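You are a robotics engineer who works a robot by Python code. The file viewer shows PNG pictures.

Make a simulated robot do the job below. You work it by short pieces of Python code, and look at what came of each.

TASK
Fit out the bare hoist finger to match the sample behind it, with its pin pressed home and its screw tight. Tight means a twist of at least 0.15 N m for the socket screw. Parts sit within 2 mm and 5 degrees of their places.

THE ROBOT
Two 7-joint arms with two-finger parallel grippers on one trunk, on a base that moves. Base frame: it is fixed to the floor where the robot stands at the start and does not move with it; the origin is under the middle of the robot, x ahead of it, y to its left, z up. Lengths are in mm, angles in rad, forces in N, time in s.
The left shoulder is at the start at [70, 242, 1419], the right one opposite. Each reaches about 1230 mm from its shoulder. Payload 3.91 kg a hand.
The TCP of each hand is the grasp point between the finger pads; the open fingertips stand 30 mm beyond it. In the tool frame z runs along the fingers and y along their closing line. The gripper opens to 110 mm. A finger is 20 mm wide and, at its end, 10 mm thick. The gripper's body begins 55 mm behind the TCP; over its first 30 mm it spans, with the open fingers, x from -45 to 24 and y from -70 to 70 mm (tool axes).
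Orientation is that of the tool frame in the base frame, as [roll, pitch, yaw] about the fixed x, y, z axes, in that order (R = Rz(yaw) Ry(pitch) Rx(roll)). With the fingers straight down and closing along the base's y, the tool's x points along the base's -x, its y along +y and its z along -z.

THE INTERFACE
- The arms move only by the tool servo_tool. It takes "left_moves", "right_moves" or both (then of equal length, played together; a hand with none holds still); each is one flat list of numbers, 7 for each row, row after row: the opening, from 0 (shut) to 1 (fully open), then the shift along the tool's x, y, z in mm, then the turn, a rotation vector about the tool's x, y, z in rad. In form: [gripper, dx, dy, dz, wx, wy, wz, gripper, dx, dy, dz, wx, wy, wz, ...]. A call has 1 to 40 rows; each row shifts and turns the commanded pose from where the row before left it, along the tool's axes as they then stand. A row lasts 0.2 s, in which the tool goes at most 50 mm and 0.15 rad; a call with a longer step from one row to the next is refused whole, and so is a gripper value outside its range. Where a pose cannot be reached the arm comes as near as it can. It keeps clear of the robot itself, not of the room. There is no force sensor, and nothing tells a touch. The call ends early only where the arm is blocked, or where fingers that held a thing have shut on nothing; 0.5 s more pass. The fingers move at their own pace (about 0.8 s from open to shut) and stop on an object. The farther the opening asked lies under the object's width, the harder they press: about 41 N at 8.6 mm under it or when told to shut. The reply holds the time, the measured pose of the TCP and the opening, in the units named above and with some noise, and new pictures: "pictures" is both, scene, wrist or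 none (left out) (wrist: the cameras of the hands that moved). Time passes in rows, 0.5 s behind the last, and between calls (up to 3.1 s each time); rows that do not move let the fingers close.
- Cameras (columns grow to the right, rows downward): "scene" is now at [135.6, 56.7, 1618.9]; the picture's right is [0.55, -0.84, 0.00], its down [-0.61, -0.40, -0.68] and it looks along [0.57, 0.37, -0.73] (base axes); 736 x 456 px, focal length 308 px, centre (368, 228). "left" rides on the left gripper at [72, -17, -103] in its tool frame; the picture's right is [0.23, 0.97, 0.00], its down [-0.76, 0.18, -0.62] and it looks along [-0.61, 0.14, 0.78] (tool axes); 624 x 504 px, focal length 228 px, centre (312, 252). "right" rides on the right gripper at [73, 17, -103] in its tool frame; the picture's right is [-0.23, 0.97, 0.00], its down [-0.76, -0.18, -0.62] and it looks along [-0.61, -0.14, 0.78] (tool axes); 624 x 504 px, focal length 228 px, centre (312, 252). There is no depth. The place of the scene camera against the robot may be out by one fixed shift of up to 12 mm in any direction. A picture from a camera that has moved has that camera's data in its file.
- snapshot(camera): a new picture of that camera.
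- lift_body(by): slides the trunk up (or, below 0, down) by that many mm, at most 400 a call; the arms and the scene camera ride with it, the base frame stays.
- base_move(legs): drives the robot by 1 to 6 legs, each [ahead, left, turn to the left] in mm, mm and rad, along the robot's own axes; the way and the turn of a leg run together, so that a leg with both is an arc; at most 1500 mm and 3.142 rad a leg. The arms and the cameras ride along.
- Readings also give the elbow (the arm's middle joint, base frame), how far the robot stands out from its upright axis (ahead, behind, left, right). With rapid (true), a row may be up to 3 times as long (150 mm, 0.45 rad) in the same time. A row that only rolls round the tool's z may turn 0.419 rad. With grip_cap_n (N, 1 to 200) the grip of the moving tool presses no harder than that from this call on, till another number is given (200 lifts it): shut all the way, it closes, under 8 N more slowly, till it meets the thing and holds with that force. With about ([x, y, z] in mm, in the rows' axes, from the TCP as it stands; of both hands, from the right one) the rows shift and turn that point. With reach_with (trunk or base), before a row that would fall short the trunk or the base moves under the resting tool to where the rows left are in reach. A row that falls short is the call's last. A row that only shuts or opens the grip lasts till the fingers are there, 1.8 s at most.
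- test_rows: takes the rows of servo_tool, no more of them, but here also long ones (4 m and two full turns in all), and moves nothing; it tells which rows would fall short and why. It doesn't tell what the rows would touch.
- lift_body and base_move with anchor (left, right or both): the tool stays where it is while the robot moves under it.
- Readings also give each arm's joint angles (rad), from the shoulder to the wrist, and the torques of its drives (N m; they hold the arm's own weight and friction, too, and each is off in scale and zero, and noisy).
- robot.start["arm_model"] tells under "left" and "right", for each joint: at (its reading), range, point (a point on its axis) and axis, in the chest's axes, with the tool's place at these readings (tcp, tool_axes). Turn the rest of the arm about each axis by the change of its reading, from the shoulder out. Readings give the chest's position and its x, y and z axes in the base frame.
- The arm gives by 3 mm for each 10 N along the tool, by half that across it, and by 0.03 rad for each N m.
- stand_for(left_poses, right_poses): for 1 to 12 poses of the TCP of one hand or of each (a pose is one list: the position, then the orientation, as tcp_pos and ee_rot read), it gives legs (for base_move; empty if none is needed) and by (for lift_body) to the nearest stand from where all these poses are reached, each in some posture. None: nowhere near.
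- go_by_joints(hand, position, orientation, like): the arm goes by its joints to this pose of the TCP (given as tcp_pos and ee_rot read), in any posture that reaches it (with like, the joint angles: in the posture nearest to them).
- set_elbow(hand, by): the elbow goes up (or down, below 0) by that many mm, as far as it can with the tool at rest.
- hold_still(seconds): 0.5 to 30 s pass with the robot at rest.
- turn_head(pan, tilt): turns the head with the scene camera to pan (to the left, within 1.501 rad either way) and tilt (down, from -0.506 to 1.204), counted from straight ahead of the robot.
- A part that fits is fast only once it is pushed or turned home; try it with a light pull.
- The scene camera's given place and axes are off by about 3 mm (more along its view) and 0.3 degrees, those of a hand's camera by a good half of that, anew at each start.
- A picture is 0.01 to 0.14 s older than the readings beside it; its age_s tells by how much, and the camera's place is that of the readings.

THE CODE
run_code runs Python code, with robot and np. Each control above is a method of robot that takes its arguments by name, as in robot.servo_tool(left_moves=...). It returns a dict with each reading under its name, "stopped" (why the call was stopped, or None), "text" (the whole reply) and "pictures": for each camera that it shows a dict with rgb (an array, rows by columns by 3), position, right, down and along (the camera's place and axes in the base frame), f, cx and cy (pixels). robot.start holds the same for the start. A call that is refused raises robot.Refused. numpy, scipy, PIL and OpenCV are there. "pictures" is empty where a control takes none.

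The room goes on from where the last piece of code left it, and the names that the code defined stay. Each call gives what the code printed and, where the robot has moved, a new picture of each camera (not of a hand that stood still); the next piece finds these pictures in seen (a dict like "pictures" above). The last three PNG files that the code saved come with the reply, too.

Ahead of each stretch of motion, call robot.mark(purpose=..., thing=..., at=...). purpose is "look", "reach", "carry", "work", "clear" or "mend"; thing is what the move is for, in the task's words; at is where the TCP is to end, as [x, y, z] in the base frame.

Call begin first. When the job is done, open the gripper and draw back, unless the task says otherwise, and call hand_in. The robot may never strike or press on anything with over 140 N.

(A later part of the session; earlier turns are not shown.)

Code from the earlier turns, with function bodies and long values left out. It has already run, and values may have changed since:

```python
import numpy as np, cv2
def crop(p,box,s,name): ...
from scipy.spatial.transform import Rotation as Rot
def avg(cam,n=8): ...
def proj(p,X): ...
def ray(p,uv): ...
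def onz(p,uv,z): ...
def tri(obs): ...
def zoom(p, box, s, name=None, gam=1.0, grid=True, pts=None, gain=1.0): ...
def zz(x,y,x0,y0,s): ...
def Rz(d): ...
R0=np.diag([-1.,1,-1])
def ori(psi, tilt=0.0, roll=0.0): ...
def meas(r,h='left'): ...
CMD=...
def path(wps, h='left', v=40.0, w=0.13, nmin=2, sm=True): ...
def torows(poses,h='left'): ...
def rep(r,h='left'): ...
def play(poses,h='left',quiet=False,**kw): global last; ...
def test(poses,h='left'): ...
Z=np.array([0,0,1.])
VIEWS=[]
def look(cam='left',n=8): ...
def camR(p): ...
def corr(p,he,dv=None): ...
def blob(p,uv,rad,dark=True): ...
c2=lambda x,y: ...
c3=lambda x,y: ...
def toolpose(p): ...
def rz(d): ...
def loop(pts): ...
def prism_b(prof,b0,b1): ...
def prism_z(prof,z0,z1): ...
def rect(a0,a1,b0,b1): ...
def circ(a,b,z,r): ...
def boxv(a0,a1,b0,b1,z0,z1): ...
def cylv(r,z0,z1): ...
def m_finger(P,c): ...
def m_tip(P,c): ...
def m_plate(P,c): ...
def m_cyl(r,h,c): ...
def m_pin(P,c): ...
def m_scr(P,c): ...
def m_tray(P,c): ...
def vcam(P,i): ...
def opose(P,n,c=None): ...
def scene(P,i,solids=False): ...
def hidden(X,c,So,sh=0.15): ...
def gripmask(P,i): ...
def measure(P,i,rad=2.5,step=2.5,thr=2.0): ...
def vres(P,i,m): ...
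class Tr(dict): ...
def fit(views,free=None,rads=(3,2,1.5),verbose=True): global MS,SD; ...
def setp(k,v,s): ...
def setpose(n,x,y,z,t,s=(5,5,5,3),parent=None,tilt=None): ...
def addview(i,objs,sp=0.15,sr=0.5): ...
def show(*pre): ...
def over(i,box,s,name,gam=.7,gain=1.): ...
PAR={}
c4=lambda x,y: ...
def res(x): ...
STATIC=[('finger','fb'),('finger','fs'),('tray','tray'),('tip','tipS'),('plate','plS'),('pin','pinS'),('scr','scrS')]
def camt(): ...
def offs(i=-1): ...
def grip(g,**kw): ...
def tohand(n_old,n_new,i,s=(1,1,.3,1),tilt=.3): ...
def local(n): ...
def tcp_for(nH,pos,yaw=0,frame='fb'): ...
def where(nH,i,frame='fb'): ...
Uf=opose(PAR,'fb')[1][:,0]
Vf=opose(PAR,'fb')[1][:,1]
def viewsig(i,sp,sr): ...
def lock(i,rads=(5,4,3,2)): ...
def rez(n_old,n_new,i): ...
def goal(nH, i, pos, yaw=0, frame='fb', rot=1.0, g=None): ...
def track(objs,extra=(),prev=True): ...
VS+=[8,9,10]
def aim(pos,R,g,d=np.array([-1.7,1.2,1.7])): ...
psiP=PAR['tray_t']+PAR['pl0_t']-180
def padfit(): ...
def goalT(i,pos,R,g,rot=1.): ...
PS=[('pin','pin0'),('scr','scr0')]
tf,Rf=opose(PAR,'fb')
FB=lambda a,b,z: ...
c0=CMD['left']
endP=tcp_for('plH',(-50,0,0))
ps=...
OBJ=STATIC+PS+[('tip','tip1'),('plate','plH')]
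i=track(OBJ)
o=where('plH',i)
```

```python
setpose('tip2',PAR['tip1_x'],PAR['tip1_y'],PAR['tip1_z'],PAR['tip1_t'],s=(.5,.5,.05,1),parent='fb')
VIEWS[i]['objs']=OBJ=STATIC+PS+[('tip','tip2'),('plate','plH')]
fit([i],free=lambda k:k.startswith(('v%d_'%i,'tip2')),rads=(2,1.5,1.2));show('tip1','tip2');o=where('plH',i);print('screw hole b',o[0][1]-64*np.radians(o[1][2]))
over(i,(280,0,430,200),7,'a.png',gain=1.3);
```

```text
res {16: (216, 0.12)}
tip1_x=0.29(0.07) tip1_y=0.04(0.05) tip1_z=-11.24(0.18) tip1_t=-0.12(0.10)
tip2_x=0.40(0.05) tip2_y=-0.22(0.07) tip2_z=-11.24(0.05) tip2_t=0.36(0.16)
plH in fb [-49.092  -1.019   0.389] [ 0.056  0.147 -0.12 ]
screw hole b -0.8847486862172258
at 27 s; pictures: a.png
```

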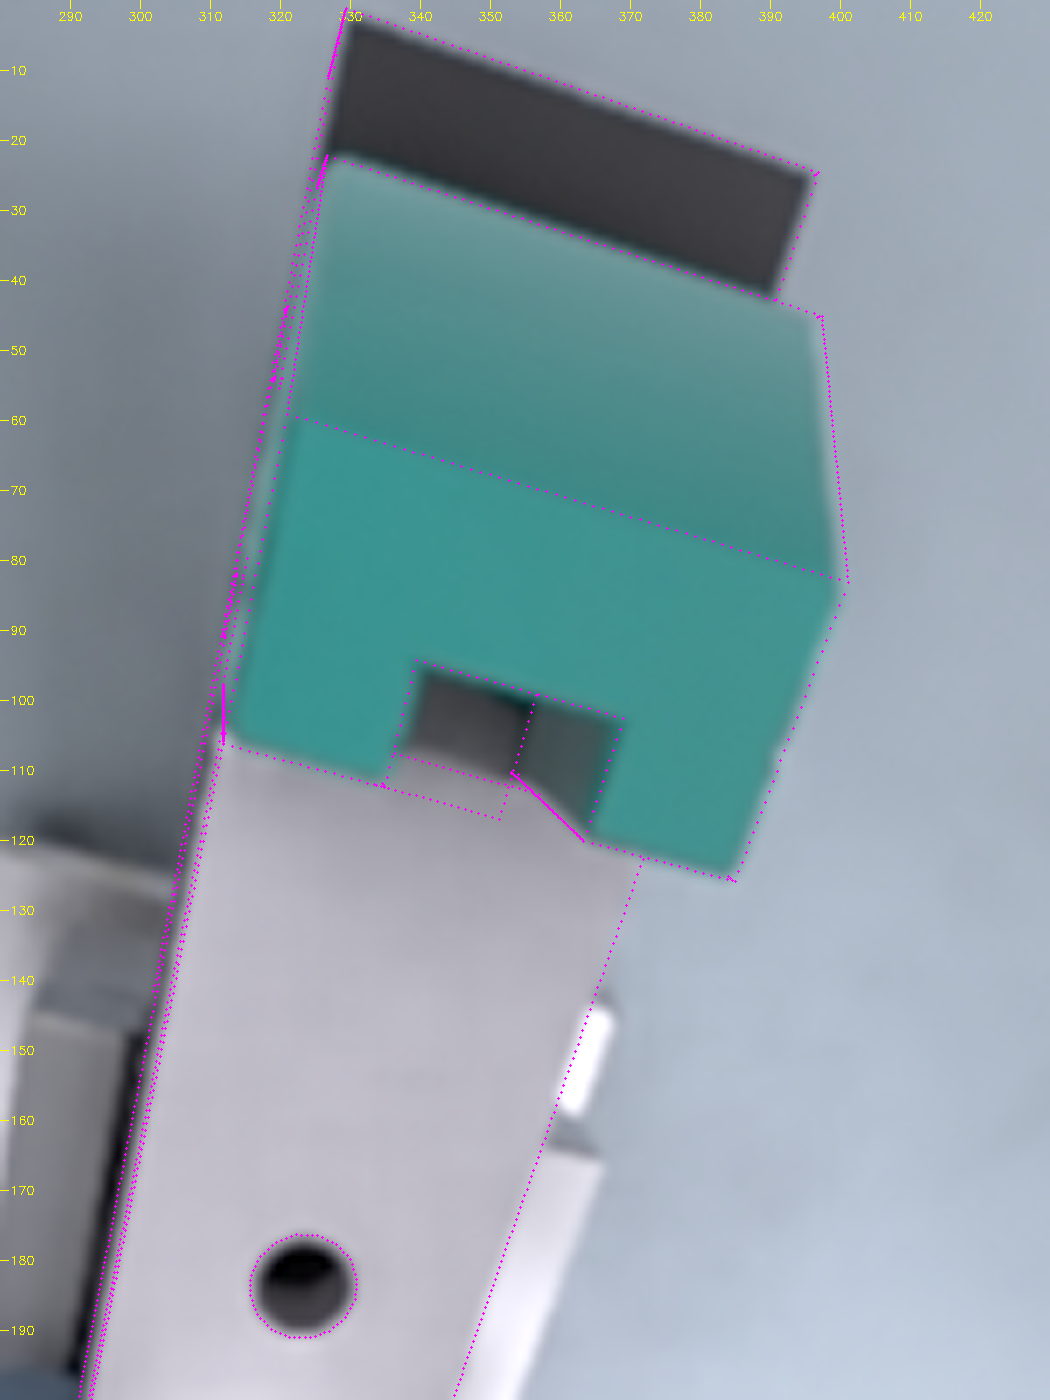

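```python
def track(objs,extra=(),prev=False):
    p=look();i=len(VIEWS)-1;addview(i,objs,1.0,2.0)
    fit([i],free=lambda k:k.startswith('v%d_'%i),rads=(5,4,3,3,2),verbose=False)
    fit([i],free=lambda k:k.startswith(('v%d_'%i,)+tuple(extra)),rads=(2.5,2,1.5,1.2,1.2));show('v%d_'%i,*extra)
    c=vcam(PAR,i);Rf=opose(PAR,'fb')[1];print('seen-cmd(fb)',Rf.T@(c['tp']-p['cmd'][0]),Rf.T@(1e3*Rot.from_matrix(c['tR']@p['cmd'][1].T).as_rotvec()))
    return i
r=play([list(goal('plH',i,(-49.85,-0.15,0.3),rot=0))])
i=track(OBJ,('tip2',));o=where('plH',i);print('screw hole b',o[0][1]-64*np.radians(o[1][2]))
over(i,(280,0,430,200),7,'a.png',gain=1.3);
```

```text
t 27.1 stop None pos [634.4 662.9 938.2] err [-2.17  -0.306  2.348] roterr(mrad) [ 4.1  1.  -2.4] open 28.9
   q [0.063, 0.887, 0.035, 1.682, 0.892, -1.726, 1.937] tau [22.65, 34.2, 11.31, 9.79, -0.54, 0.1, -0.12]
view 17
res {17: (264, 0.11)}
v17_0=-1.19(0.19) v17_1=-1.60(0.09) v17_2=-1.28(0.11) v17_3=0.81(0.61) v17_4=0.83(1.24) v17_5=-1.41(0.40)
tip2_x=0.40(0.04) tip2_y=-0.17(0.07) tip2_z=-11.23(0.05) tip2_t=0.20(0.10)
seen-cmd(fb) [-1.503 -2.303  2.644] [ 2.098  5.99  -2.936]
plH in fb [-49.379  -0.484  -0.24 ] [ 0.023  0.178 -0.113]
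screw hole b -0.35844244292847904
at 27 s; pictures: scene, a.png
```

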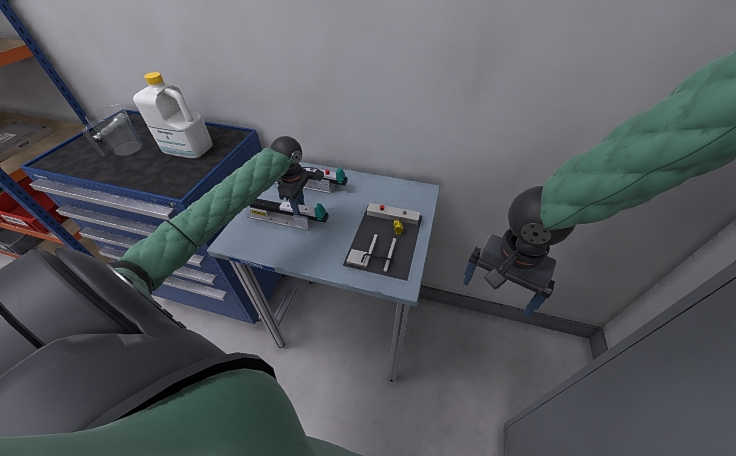

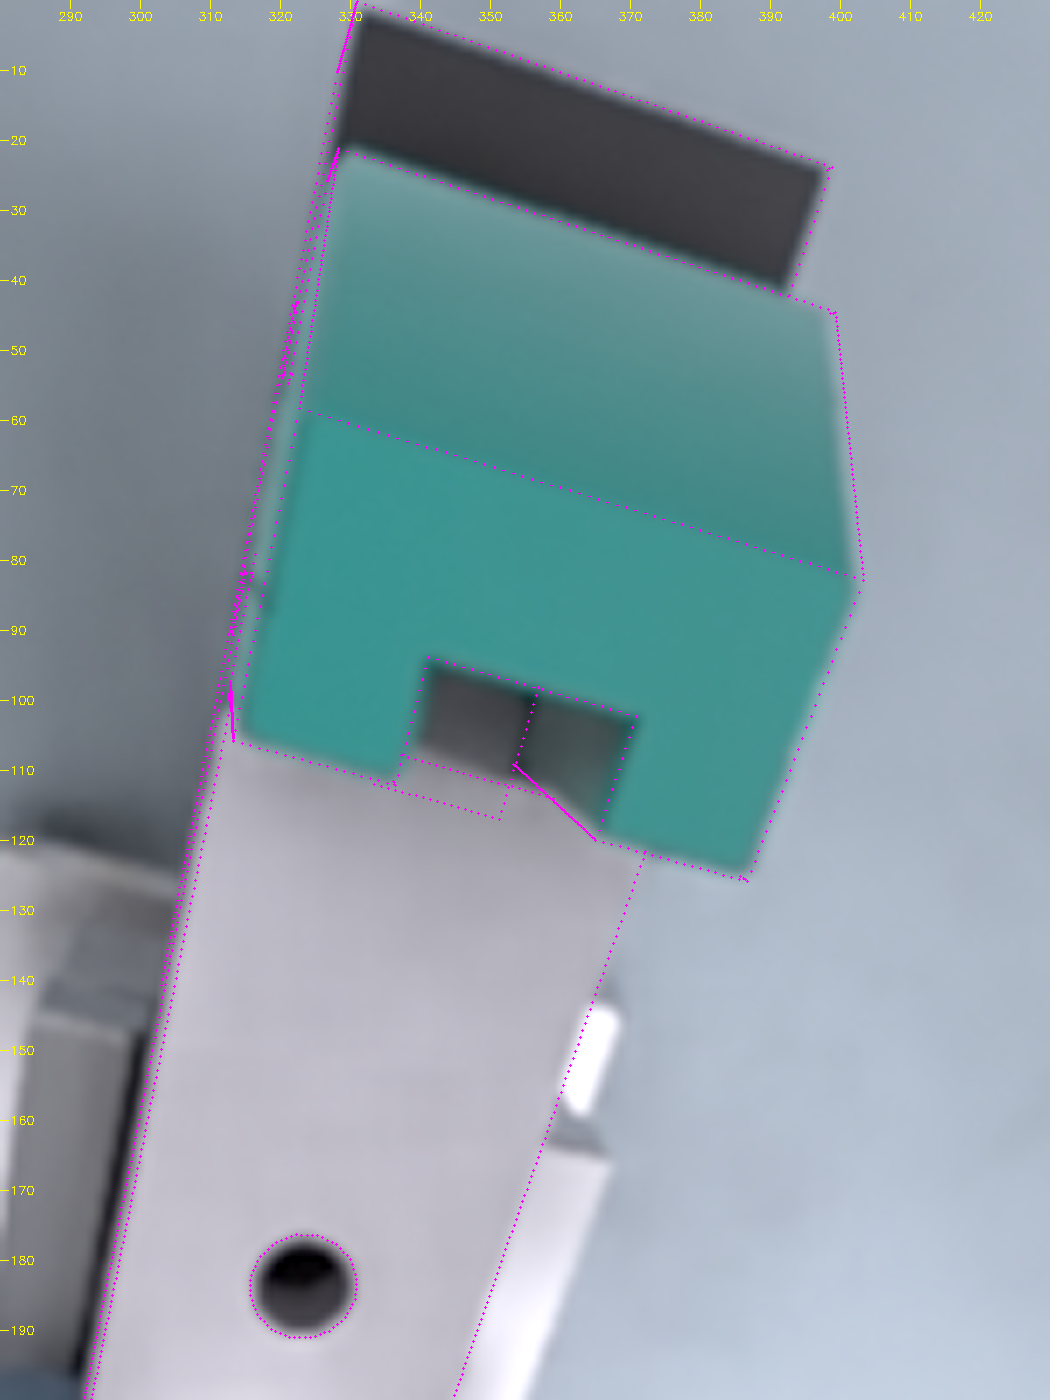

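```python
r=play([list(goal('plH',i,(-50.05,0.0,-0.1),rot=0))])
i=track(OBJ,('tip2',));o=where('plH',i);print('screw hole b',o[0][1]-64*np.radians(o[1][2]))
over(i,(280,0,430,200),7,'a.png',gain=1.3);
```

```text
t 27.6 stop None pos [634.2 664.  938.6] err [-2.634  0.01   2.608] roterr(mrad) [ 3.1  0.7 -2.4] open 28.9
   q [0.065, 0.887, 0.035, 1.681, 0.892, -1.726, 1.936] tau [22.25, 35.02, 11.1, 9.88, -0.44, 0.07, -0.09]
view 18
res {18: (258, 0.11)}
v18_0=-0.00(0.18) v18_1=0.03(0.10) v18_2=-0.92(0.10) v18_3=0.94(0.62) v18_4=-0.97(1.17) v18_5=-0.77(0.39)
tip2_x=0.41(0.04) tip2_y=-0.22(0.07) tip2_z=-11.23(0.05) tip2_t=0.06(0.10)
seen-cmd(fb) [-1.261 -2.19   2.178] [ 3.396  5.144 -3.047]
plH in fb [-49.78    0.152  -0.545] [ 0.098  0.13  -0.119]
screw hole b 0.2857036503116587
at 28 s; pictures: scene, a.png
```

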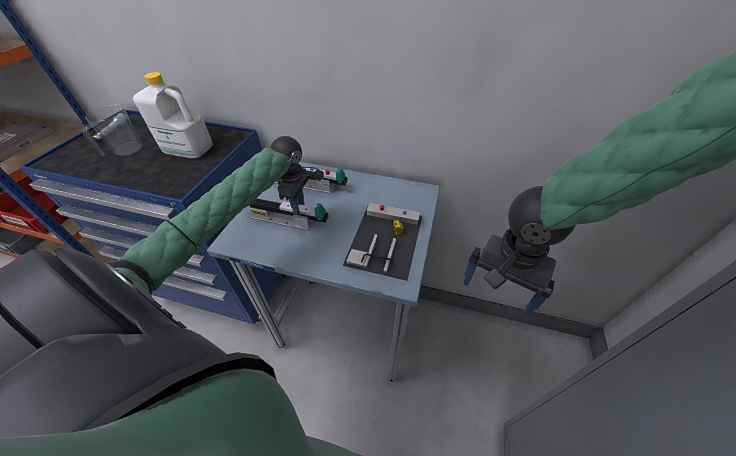

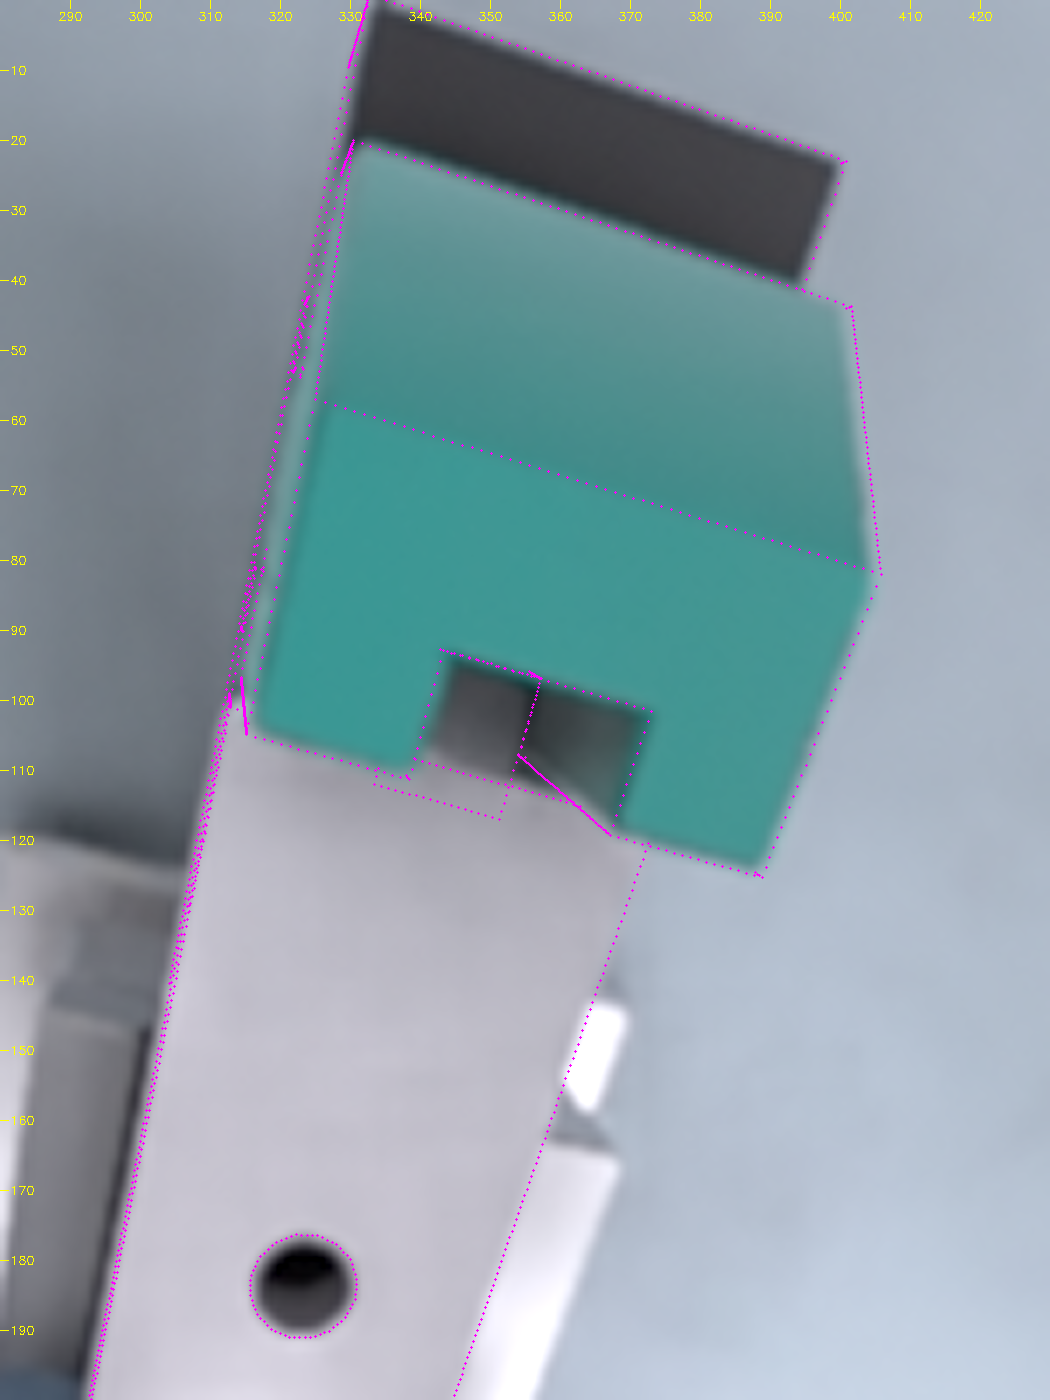

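```python
c0=CMD['left']
robot.mark(purpose='clear',thing='white plate',at=(c0[0]+50*Z).round().tolist())
r=play([[c0[0],c0[1],.38]]+[[c0[0]+h*Z+a*Uf,c0[1],.38] for h,a in ((10,0),(30,4),(50,16))])
setpose('pl1',-49.8,0.15,0,-.1,s=(1,1,.03,1),parent='fb')
OBJ=STATIC+PS+[('tip','tip2'),('plate','pl1')]
i=track(OBJ,('pl1','tip2'));VS.append(i);viewsig(i,.6,1.5)
over(i,(270,40,400,270),6,'b.png')
t,R=opose(PAR,'pin0');GN=t+33.5*Z;psiF=PAR['fb_t']+180
robot.mark(purpose='reach',thing='pin',at=GN.round().tolist())
r=play(path([aim(FB(40,40,84),ori(psiF),.33),aim(GN+50*Z-20*Uf-12*Vf,ori(psiF),.3),aim(GN+20*Z,ori(psiF),.3)]))
i=track(OBJ);VS.append(i);viewsig(i,.6,1.5)
fit(VS,rads=(1.5,1.2));show('he','N_','S_','pin0','scr0','B_h','pl1','tip2')
c=vcam(PAR,i);t,R=opose(PAR,'pin0');print('tcp in pin',R.T@(c['tp']-t),np.degrees(Rot.from_matrix(R.T@c['tR']@R0@rz(180)).as_rotvec()))
over(i,(250,50,410,250),7,'a.png');PF=padfit()
```

```text
t 29.3 stop None pos [638.9 650.3 986.7] err [-2.668  1.593  0.708] roterr(mrad) [1.2 0.1 0.6] open 41.7
   q [0.099, 0.93, 0.023, 1.74, 0.949, -1.785, 2.0] tau [22.62, 34.79, 11.75, 9.56, -0.36, -0.06, -0.04]
view 19
res {19: (316, 0.12)}
v19_0=-0.56(0.21) v19_1=-0.87(0.13) v19_2=0.76(0.15) v19_3=-1.75(0.62) v19_4=-0.15(0.91) v19_5=-0.84(0.31)
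pl1_x=-50.11(0.10) pl1_y=1.12(0.10) pl1_z=-0.00(0.03) pl1_t=0.26(0.10)
tip2_x=0.02(0.07) tip2_y=0.64(0.10) tip2_z=-11.24(0.05) tip2_t=-0.44(0.24)
seen-cmd(fb) [-2.766 -1.462  2.443] [0.016 1.3   0.828]
t 31.5 stop None pos [815.4 452.  928.5] err [-1.735  1.348  0.681] roterr(mrad) [2.8 7.8 7.7] open 32.7
   q [0.527, 0.637, -0.396, 1.487, 0.745, -1.777, 2.143] tau [39.18, 19.52, 9.36, 11.82, -0.47, 0.03, -0.07]
view 20
res {20: (237, 0.19)}
v20_0=0.27(0.09) v20_1=-0.37(0.18) v20_2=0.29(0.15) v20_3=-0.52(1.06) v20_4=-0.02(0.56) v20_5=0.19(0.34)
seen-cmd(fb) [-1.776 -1.338  1.628] [-3.582  4.095  6.403]
res {0: (404, 0.08), 2: (532, 0.14), 3: (653, 0.09), 4: (374, 0.1), 5: (408, 0.12), 6: (399, 0.12), 7: (189, 0.1), 8: (195, 0.12), 9: (218, 0.13), 10: (259, 0.15), 11: (260, 0.13), 12: (312, 0.08), 13: (291, 0.08), 14: (203, 0.13), 15: (267, 0.11), 19: (318, 0.1), 20: (229, 0.12)}
he0=-0.63(0.14) he1=-0.60(0.17) he2=-0.77(0.20) he3=3.63(0.47) he4=-0.95(0.77) he5=-2.03(0.87)
N_r=7.86(0.02) N_h=13.36(0.07)
S_r=6.59(0.03) S_h=7.20(0.13)
pin0_x=59.99(0.04) pin0_y=-30.05(0.07) pin0_z=22.78(0.11) pin0_t=0.00(0.00)
scr0_x=140.06(0.09) scr0_y=-30.01(0.07) scr0_z=22.84(0.14) scr0_t=0.00(0.00)
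B_h=22.89(0.08)
pl1_x=-50.11(0.11) pl1_y=1.15(0.10) pl1_z=0.00(0.03) pl1_t=0.26(0.10)
tip2_x=0.06(0.09) tip2_y=0.67(0.10) tip2_z=-11.24(0.05) tip2_t=-0.44(0.24)
tcp in pin [-0.19  -0.158 53.547] [-0.209  0.282  0.296]
pad dx,dy,z,halfw,gap [-0.679  0.177 31.306  9.814  1.216] rms 0.2790275635897504
at 31 s; pictures: scene, left, b.png, a.png
```

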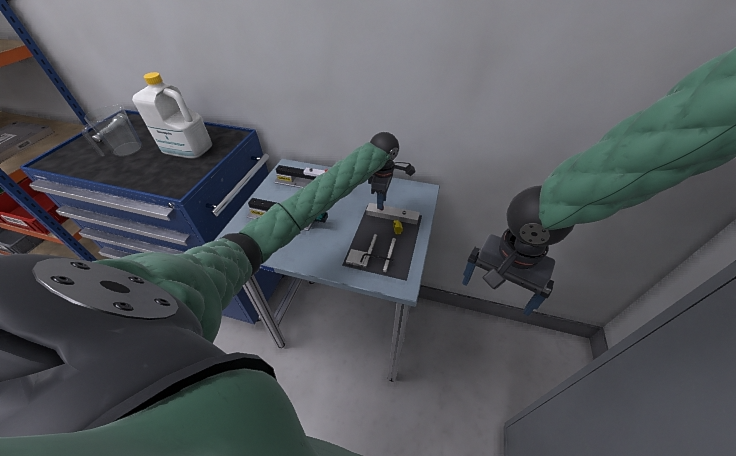

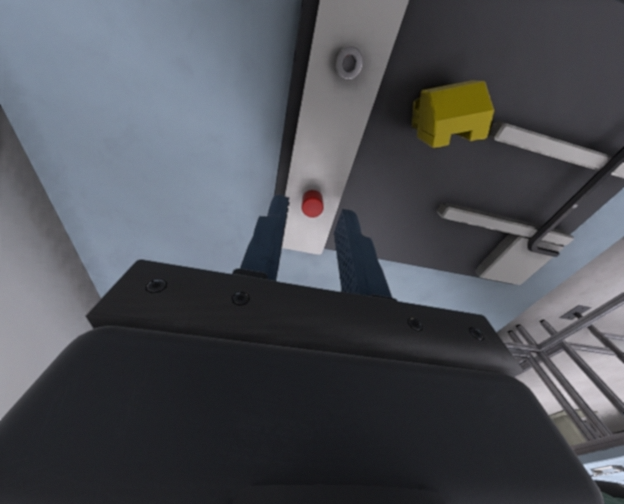

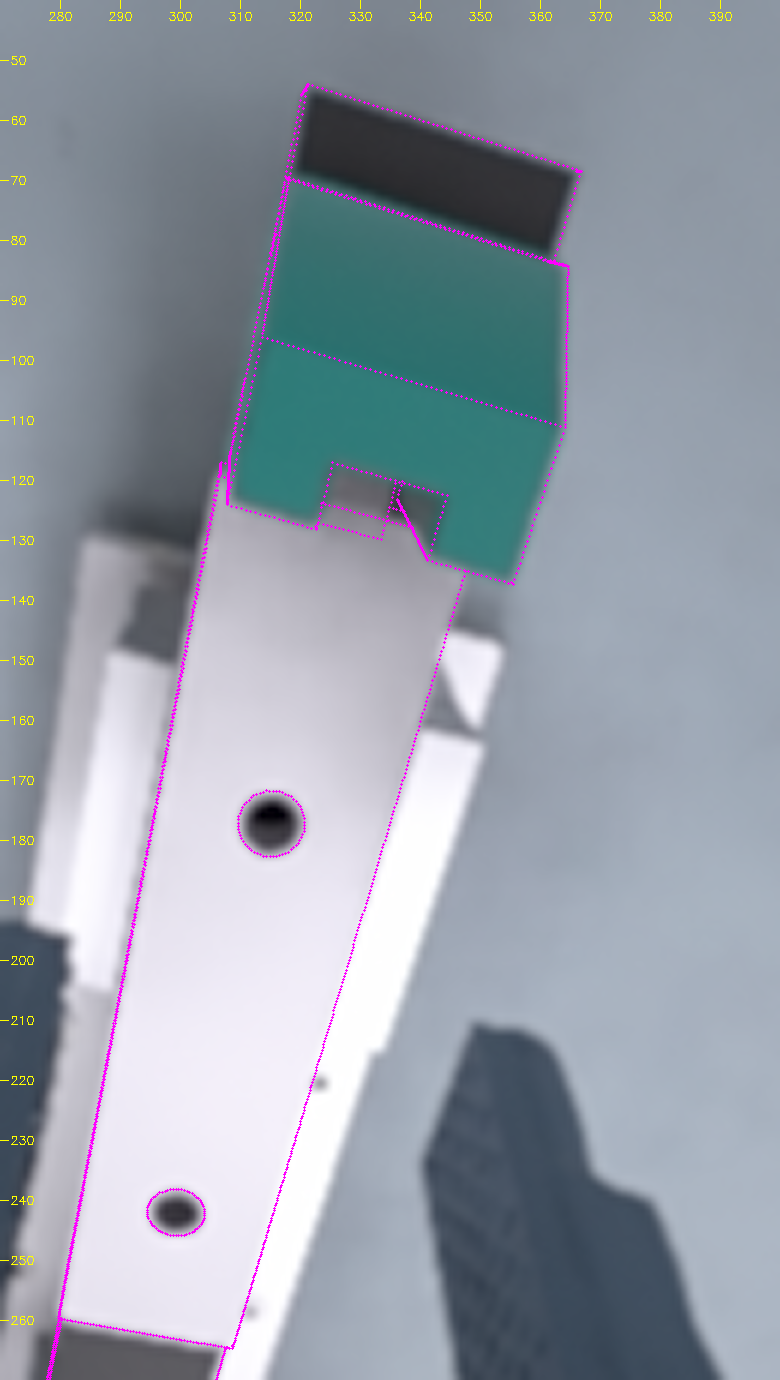

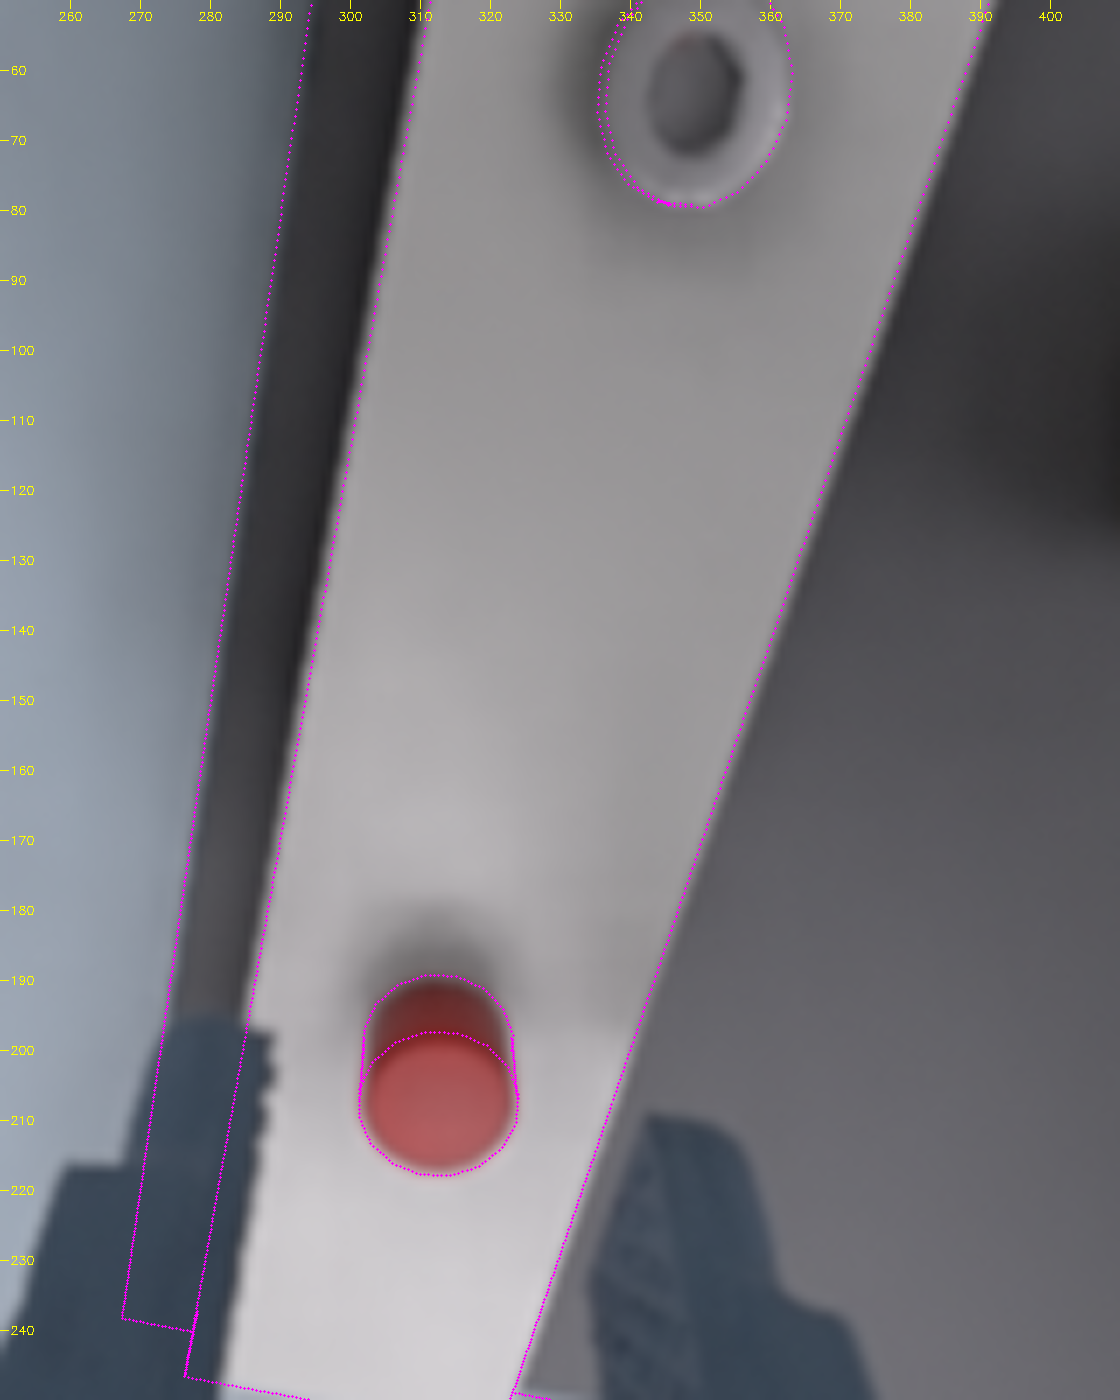

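```python
t,R=opose(PAR,'pin0')
ps=path([goalT(20,t+R@np.array([0.3,0,35.0]),ori(psiF),.22,rot=0.6)],v=10)
r=play(ps+[[ps[-1][0],ps[-1][1],0]])
setpose('pin0b',60,-30,PAR['pin0_z'],0,s=(1,1,.1,0),parent='tray')
BASE=STATIC+[('tip','tip2'),('plate','pl1')]
i=track(BASE+[('scr','scr0'),('pin','pin0b')],extra=('pin0b',))
tohand('pin0b','pinH',i,s=(.3,.3,.2,0),tilt=1.)
over(i,(270,170,370,260),12,'a.png');
zoom(VIEWS[20],(325,38,375,88),20,'b.png',gam=1,gain=1.5);
```

```text
t 33.0 stop None pos [816.1 451.2 910.9] err [-1.331  0.979  1.619] roterr(mrad) [-0.5  4.9 -0.6] open 14.6
   q [0.517, 0.63, -0.4, 1.463, 0.737, -1.744, 2.122] tau [39.72, 18.88, 8.84, 11.9, -0.46, 0.06, -0.05]
view 21
res {21: (204, 0.15)}
v21_0=0.21(0.08) v21_1=0.88(0.16) v21_2=-0.69(0.13) v21_3=1.08(1.01) v21_4=-2.07(0.54) v21_5=0.69(0.35)
pin0b_x=59.88(0.14) pin0b_y=-29.27(0.22) pin0b_z=22.78(0.10) pin0b_t=0.00(0.00)
seen-cmd(fb) [-2.82  -0.359  1.355] [-2.1    3.34   0.595]
pinH_x=-0.51(0.00) pinH_y=0.11(0.00) pinH_z=-34.80(0.00) pinH_t=-179.76(0.00) pinH_rx=-0.01(0.00) pinH_ry=-0.02(0.00)
at 33 s; pictures: scene, left, a.png, b.png
```

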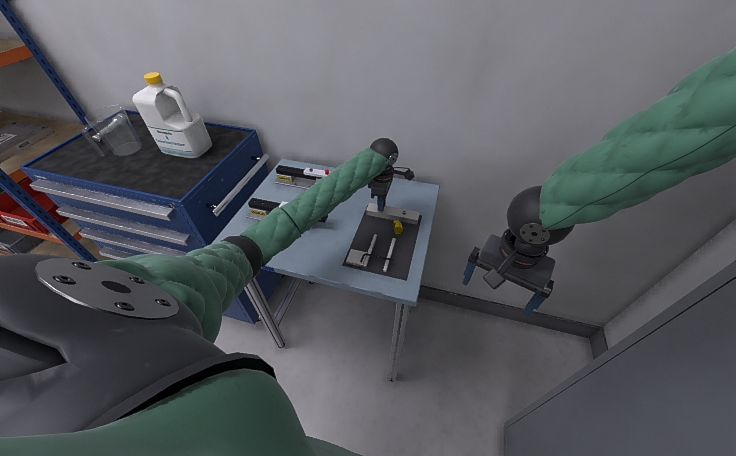

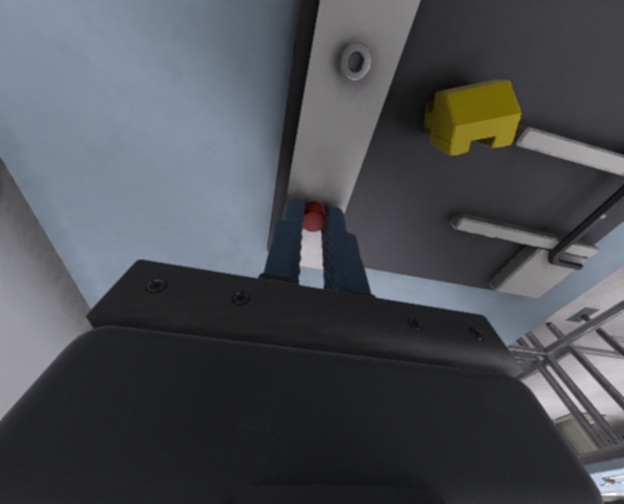

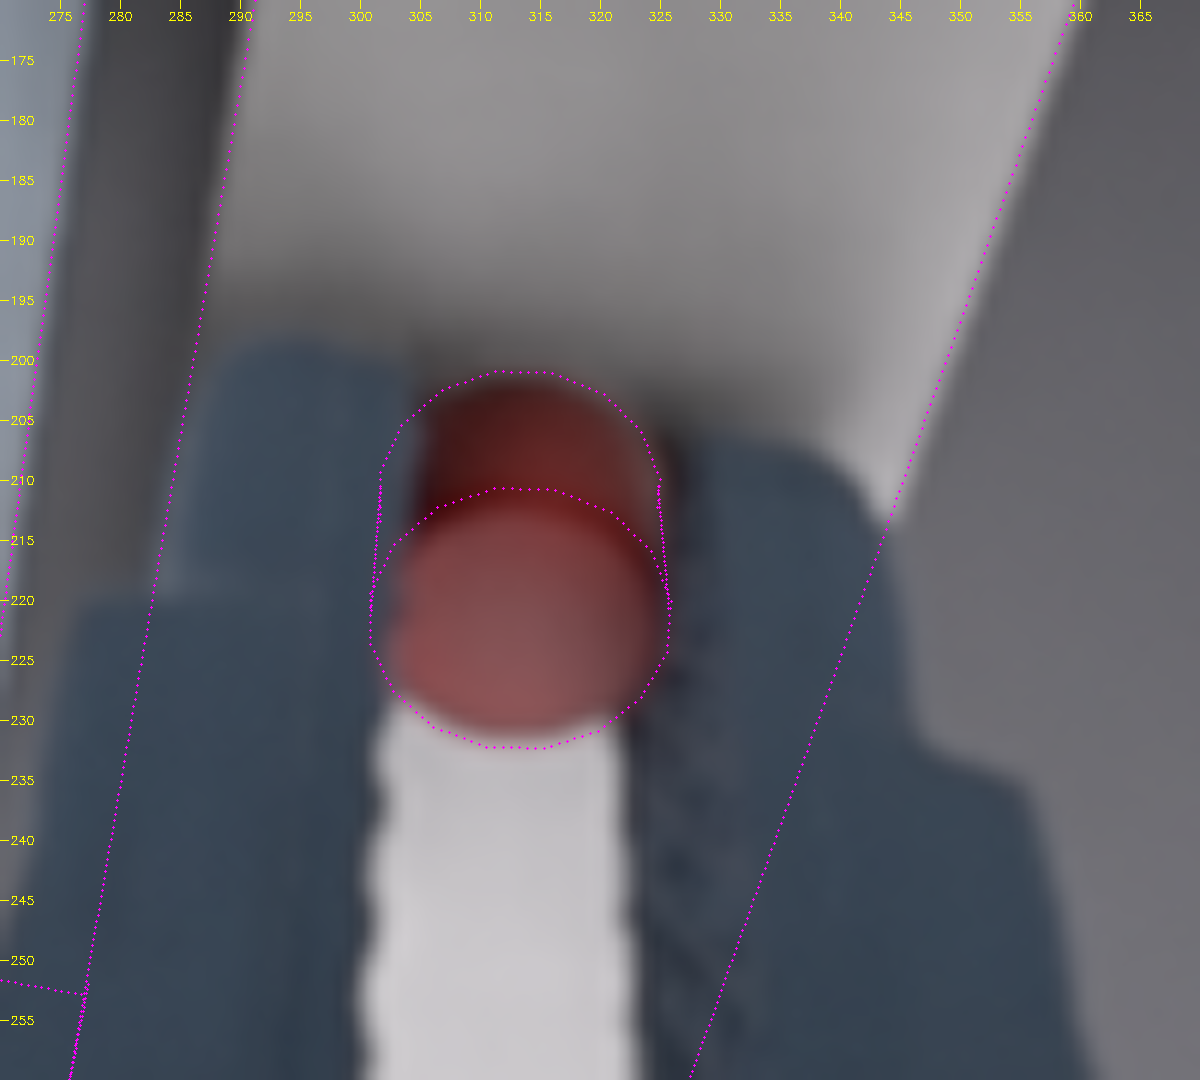

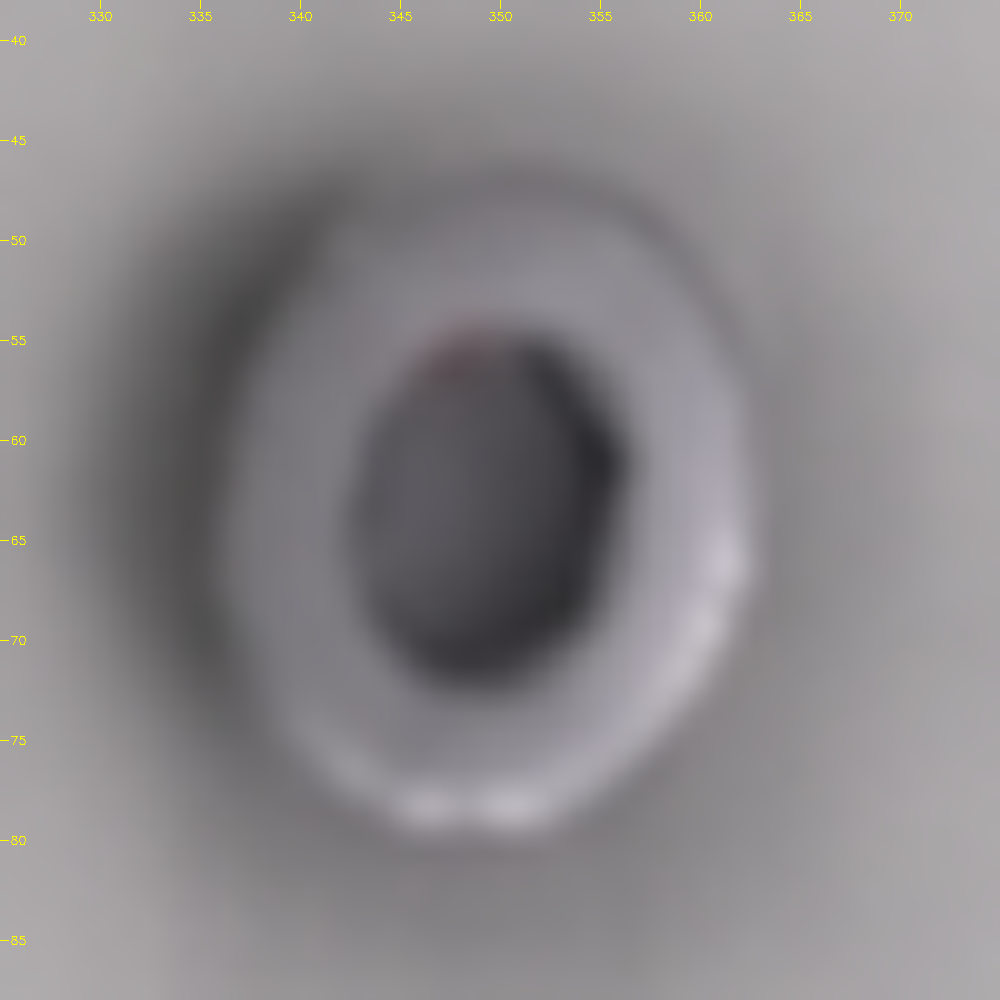

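```python
tf,Rf=opose(PAR,'fb');c0=CMD['left']
endN=tcp_for('pinH',(-50,0,10))
robot.mark(purpose='carry',thing='pin',at=endN[0].round().tolist())
up=[[c0[0]+h*Z,c0[1],0] for h in (6,18,34)]
sv=CMD['left'];CMD['left']=up[-1]
ps=path([aim(*tcp_for('pinH',(155,105,32)),0),aim(*tcp_for('pinH',(-20,45,46)),0),aim(*tcp_for('pinH',(-47,6,43)),0),aim(*tcp_for('pinH',(-50,1.1,38)),0)],v=35);CMD['left']=sv
r=play(up+ps)
OBJ=BASE+[('scr','scr0'),('pin','pinH')]
i=track(OBJ,('pinH_x','pinH_y'));where('pinH',i)
over(i,(280,165,350,245),14,'a.png');zoom(VIEWS[i],(280,165,350,245),14,'b.png',.7);
zoom(avg('scene'),(280,180,340,230),16,'c.png',.7);
```

```text
t 36.1 stop None pos [644.5 639.2 978.5] err [ 0.157 -1.141  1.535] roterr(mrad) [-3.1  1.9 -0.1] open 14.6
   q [0.112, 0.972, -0.056, 1.737, 0.986, -1.723, 2.039] tau [23.6, 35.03, 11.98, 8.82, -0.54, -0.1, -0.1]
view 22
res {22: (264, 0.12)}
v22_0=-0.87(0.22) v22_1=-0.11(0.08) v22_2=-0.25(0.16) v22_3=-1.15(0.49) v22_4=0.33(1.07) v22_5=-1.51(0.31)
pinH_x=-0.50(0.10)
pinH_y=0.05(0.18)
seen-cmd(fb) [-0.665 -0.46   1.61 ] [-0.375 -1.453 -0.862]
pinH in fb [-48.973   1.946  37.911] [-0.021 -0.083 -0.049]
at 36 s; pictures: scene, left, a.png, b.png, c.png
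```

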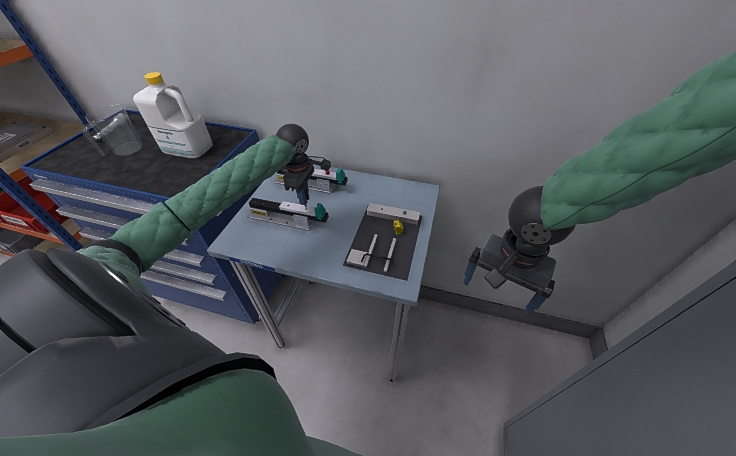

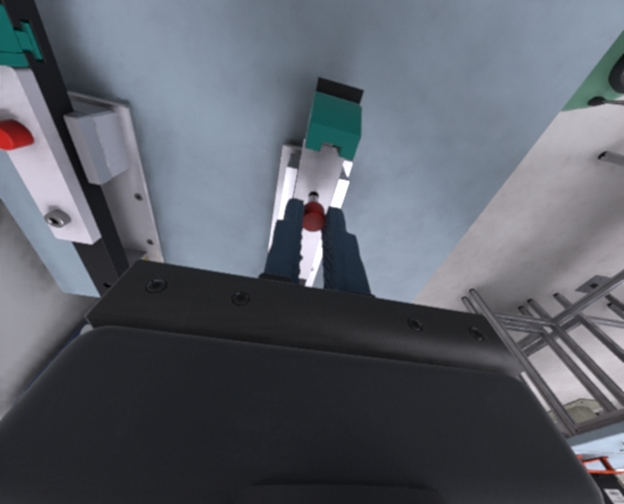

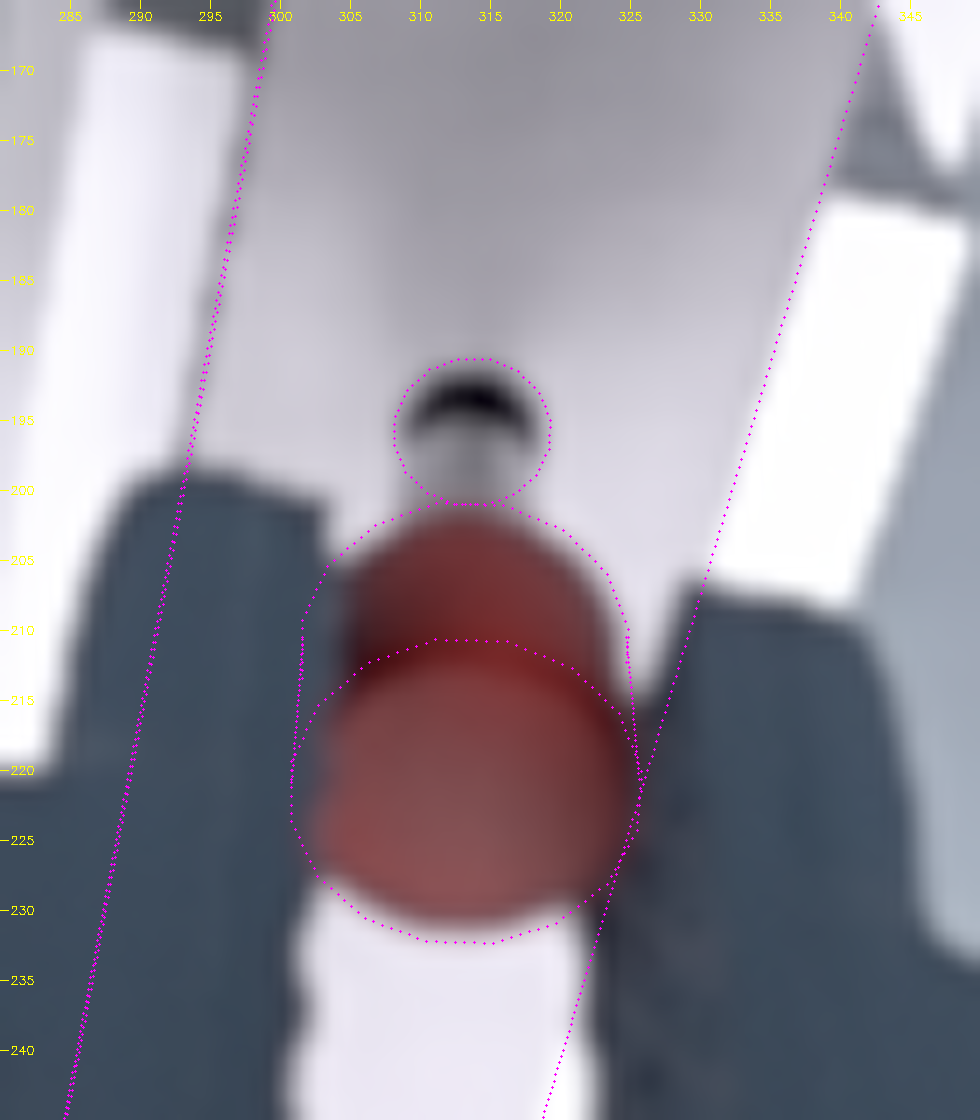

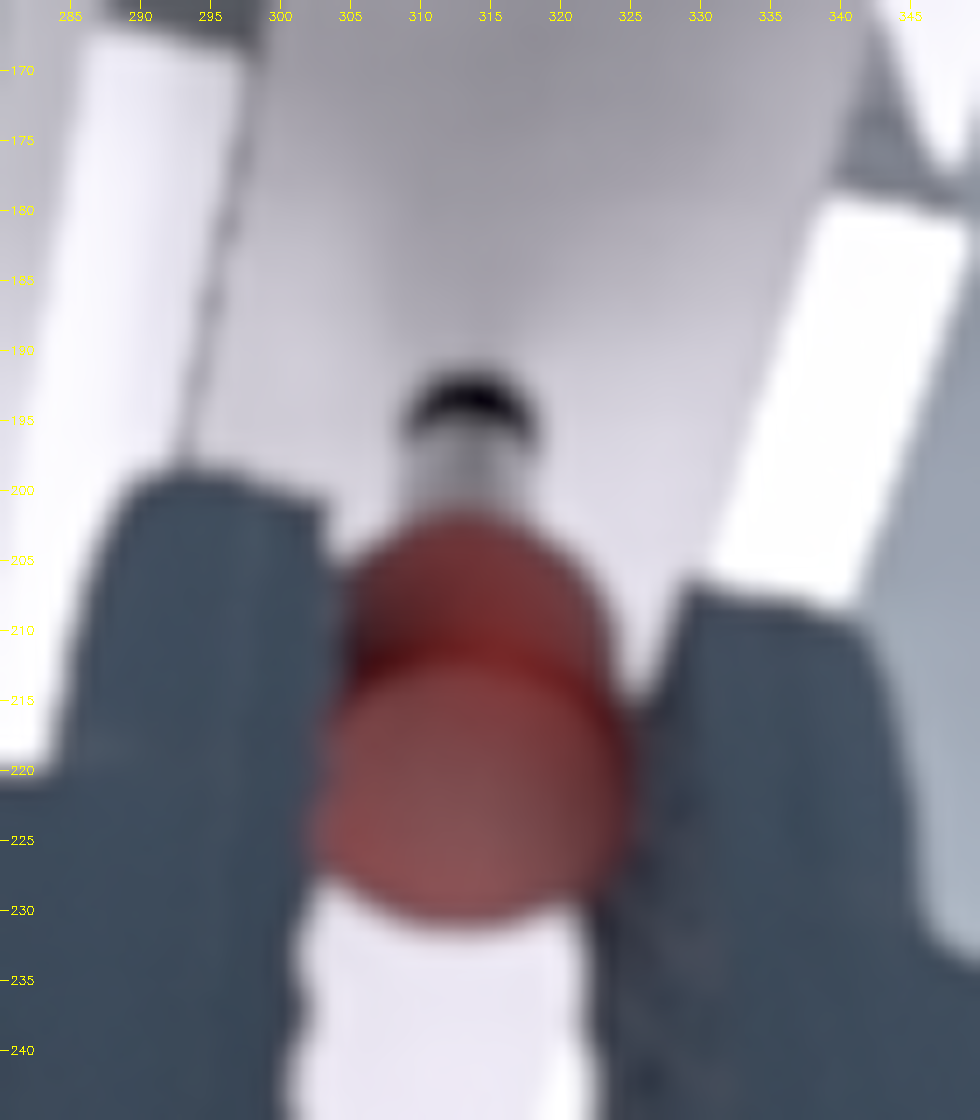

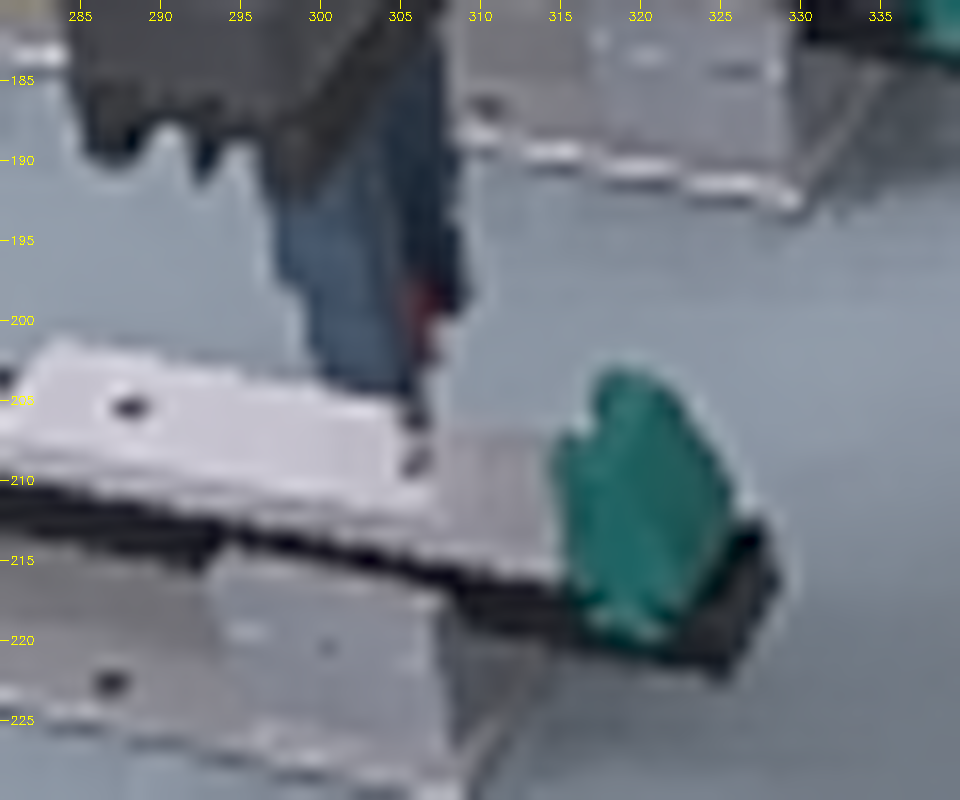

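```python
c=vcam(PAR,i);t,R=opose(PAR,'pinH',c)
for Ln in (16,18,20,22,24): print(Ln,proj(c,t+R@np.array([3.8,.9,-Ln])),proj(c,t+R@np.array([0,0,-Ln])))
r=play([list(goal('pinH',i,q,rot=0)) for q in ((-49.9,1.3,35),(-50.0,1.2,33))])
i=track(OBJ);where('pinH',i)
over(i,(280,165,350,245),12,'a.png');
```

```text
16 [313.116 196.209] [313.135 201.193]
18 [313.109 195.032] [313.128 199.987]
20 [313.101 193.878] [313.12  198.803]
22 [313.094 192.745] [313.113 197.641]
24 [313.087 191.632] [313.106 196.5  ]
t 36.8 stop None pos [640.1 642.6 973.1] err [-3.226  1.499  1.046] roterr(mrad) [-2.5 -0.  -0.1] open 14.6
   q [0.101, 0.972, -0.052, 1.737, 0.984, -1.714, 2.035] tau [22.48, 34.99, 12.59, 9.15, -0.47, 0.0, -0.1]
view 23
res {23: (257, 0.12)}
v23_0=-0.61(0.20) v23_1=0.21(0.07) v23_2=0.36(0.16) v23_3=-2.35(0.46) v23_4=1.07(1.01) v23_5=-0.23(0.30)
seen-cmd(fb) [-1.779 -1.362  1.449] [ 0.133 -1.18  -0.726]
pinH in fb [-51.124   0.316  32.839] [ 0.008 -0.068 -0.042]
at 37 s; pictures: scene, left, a.png
```

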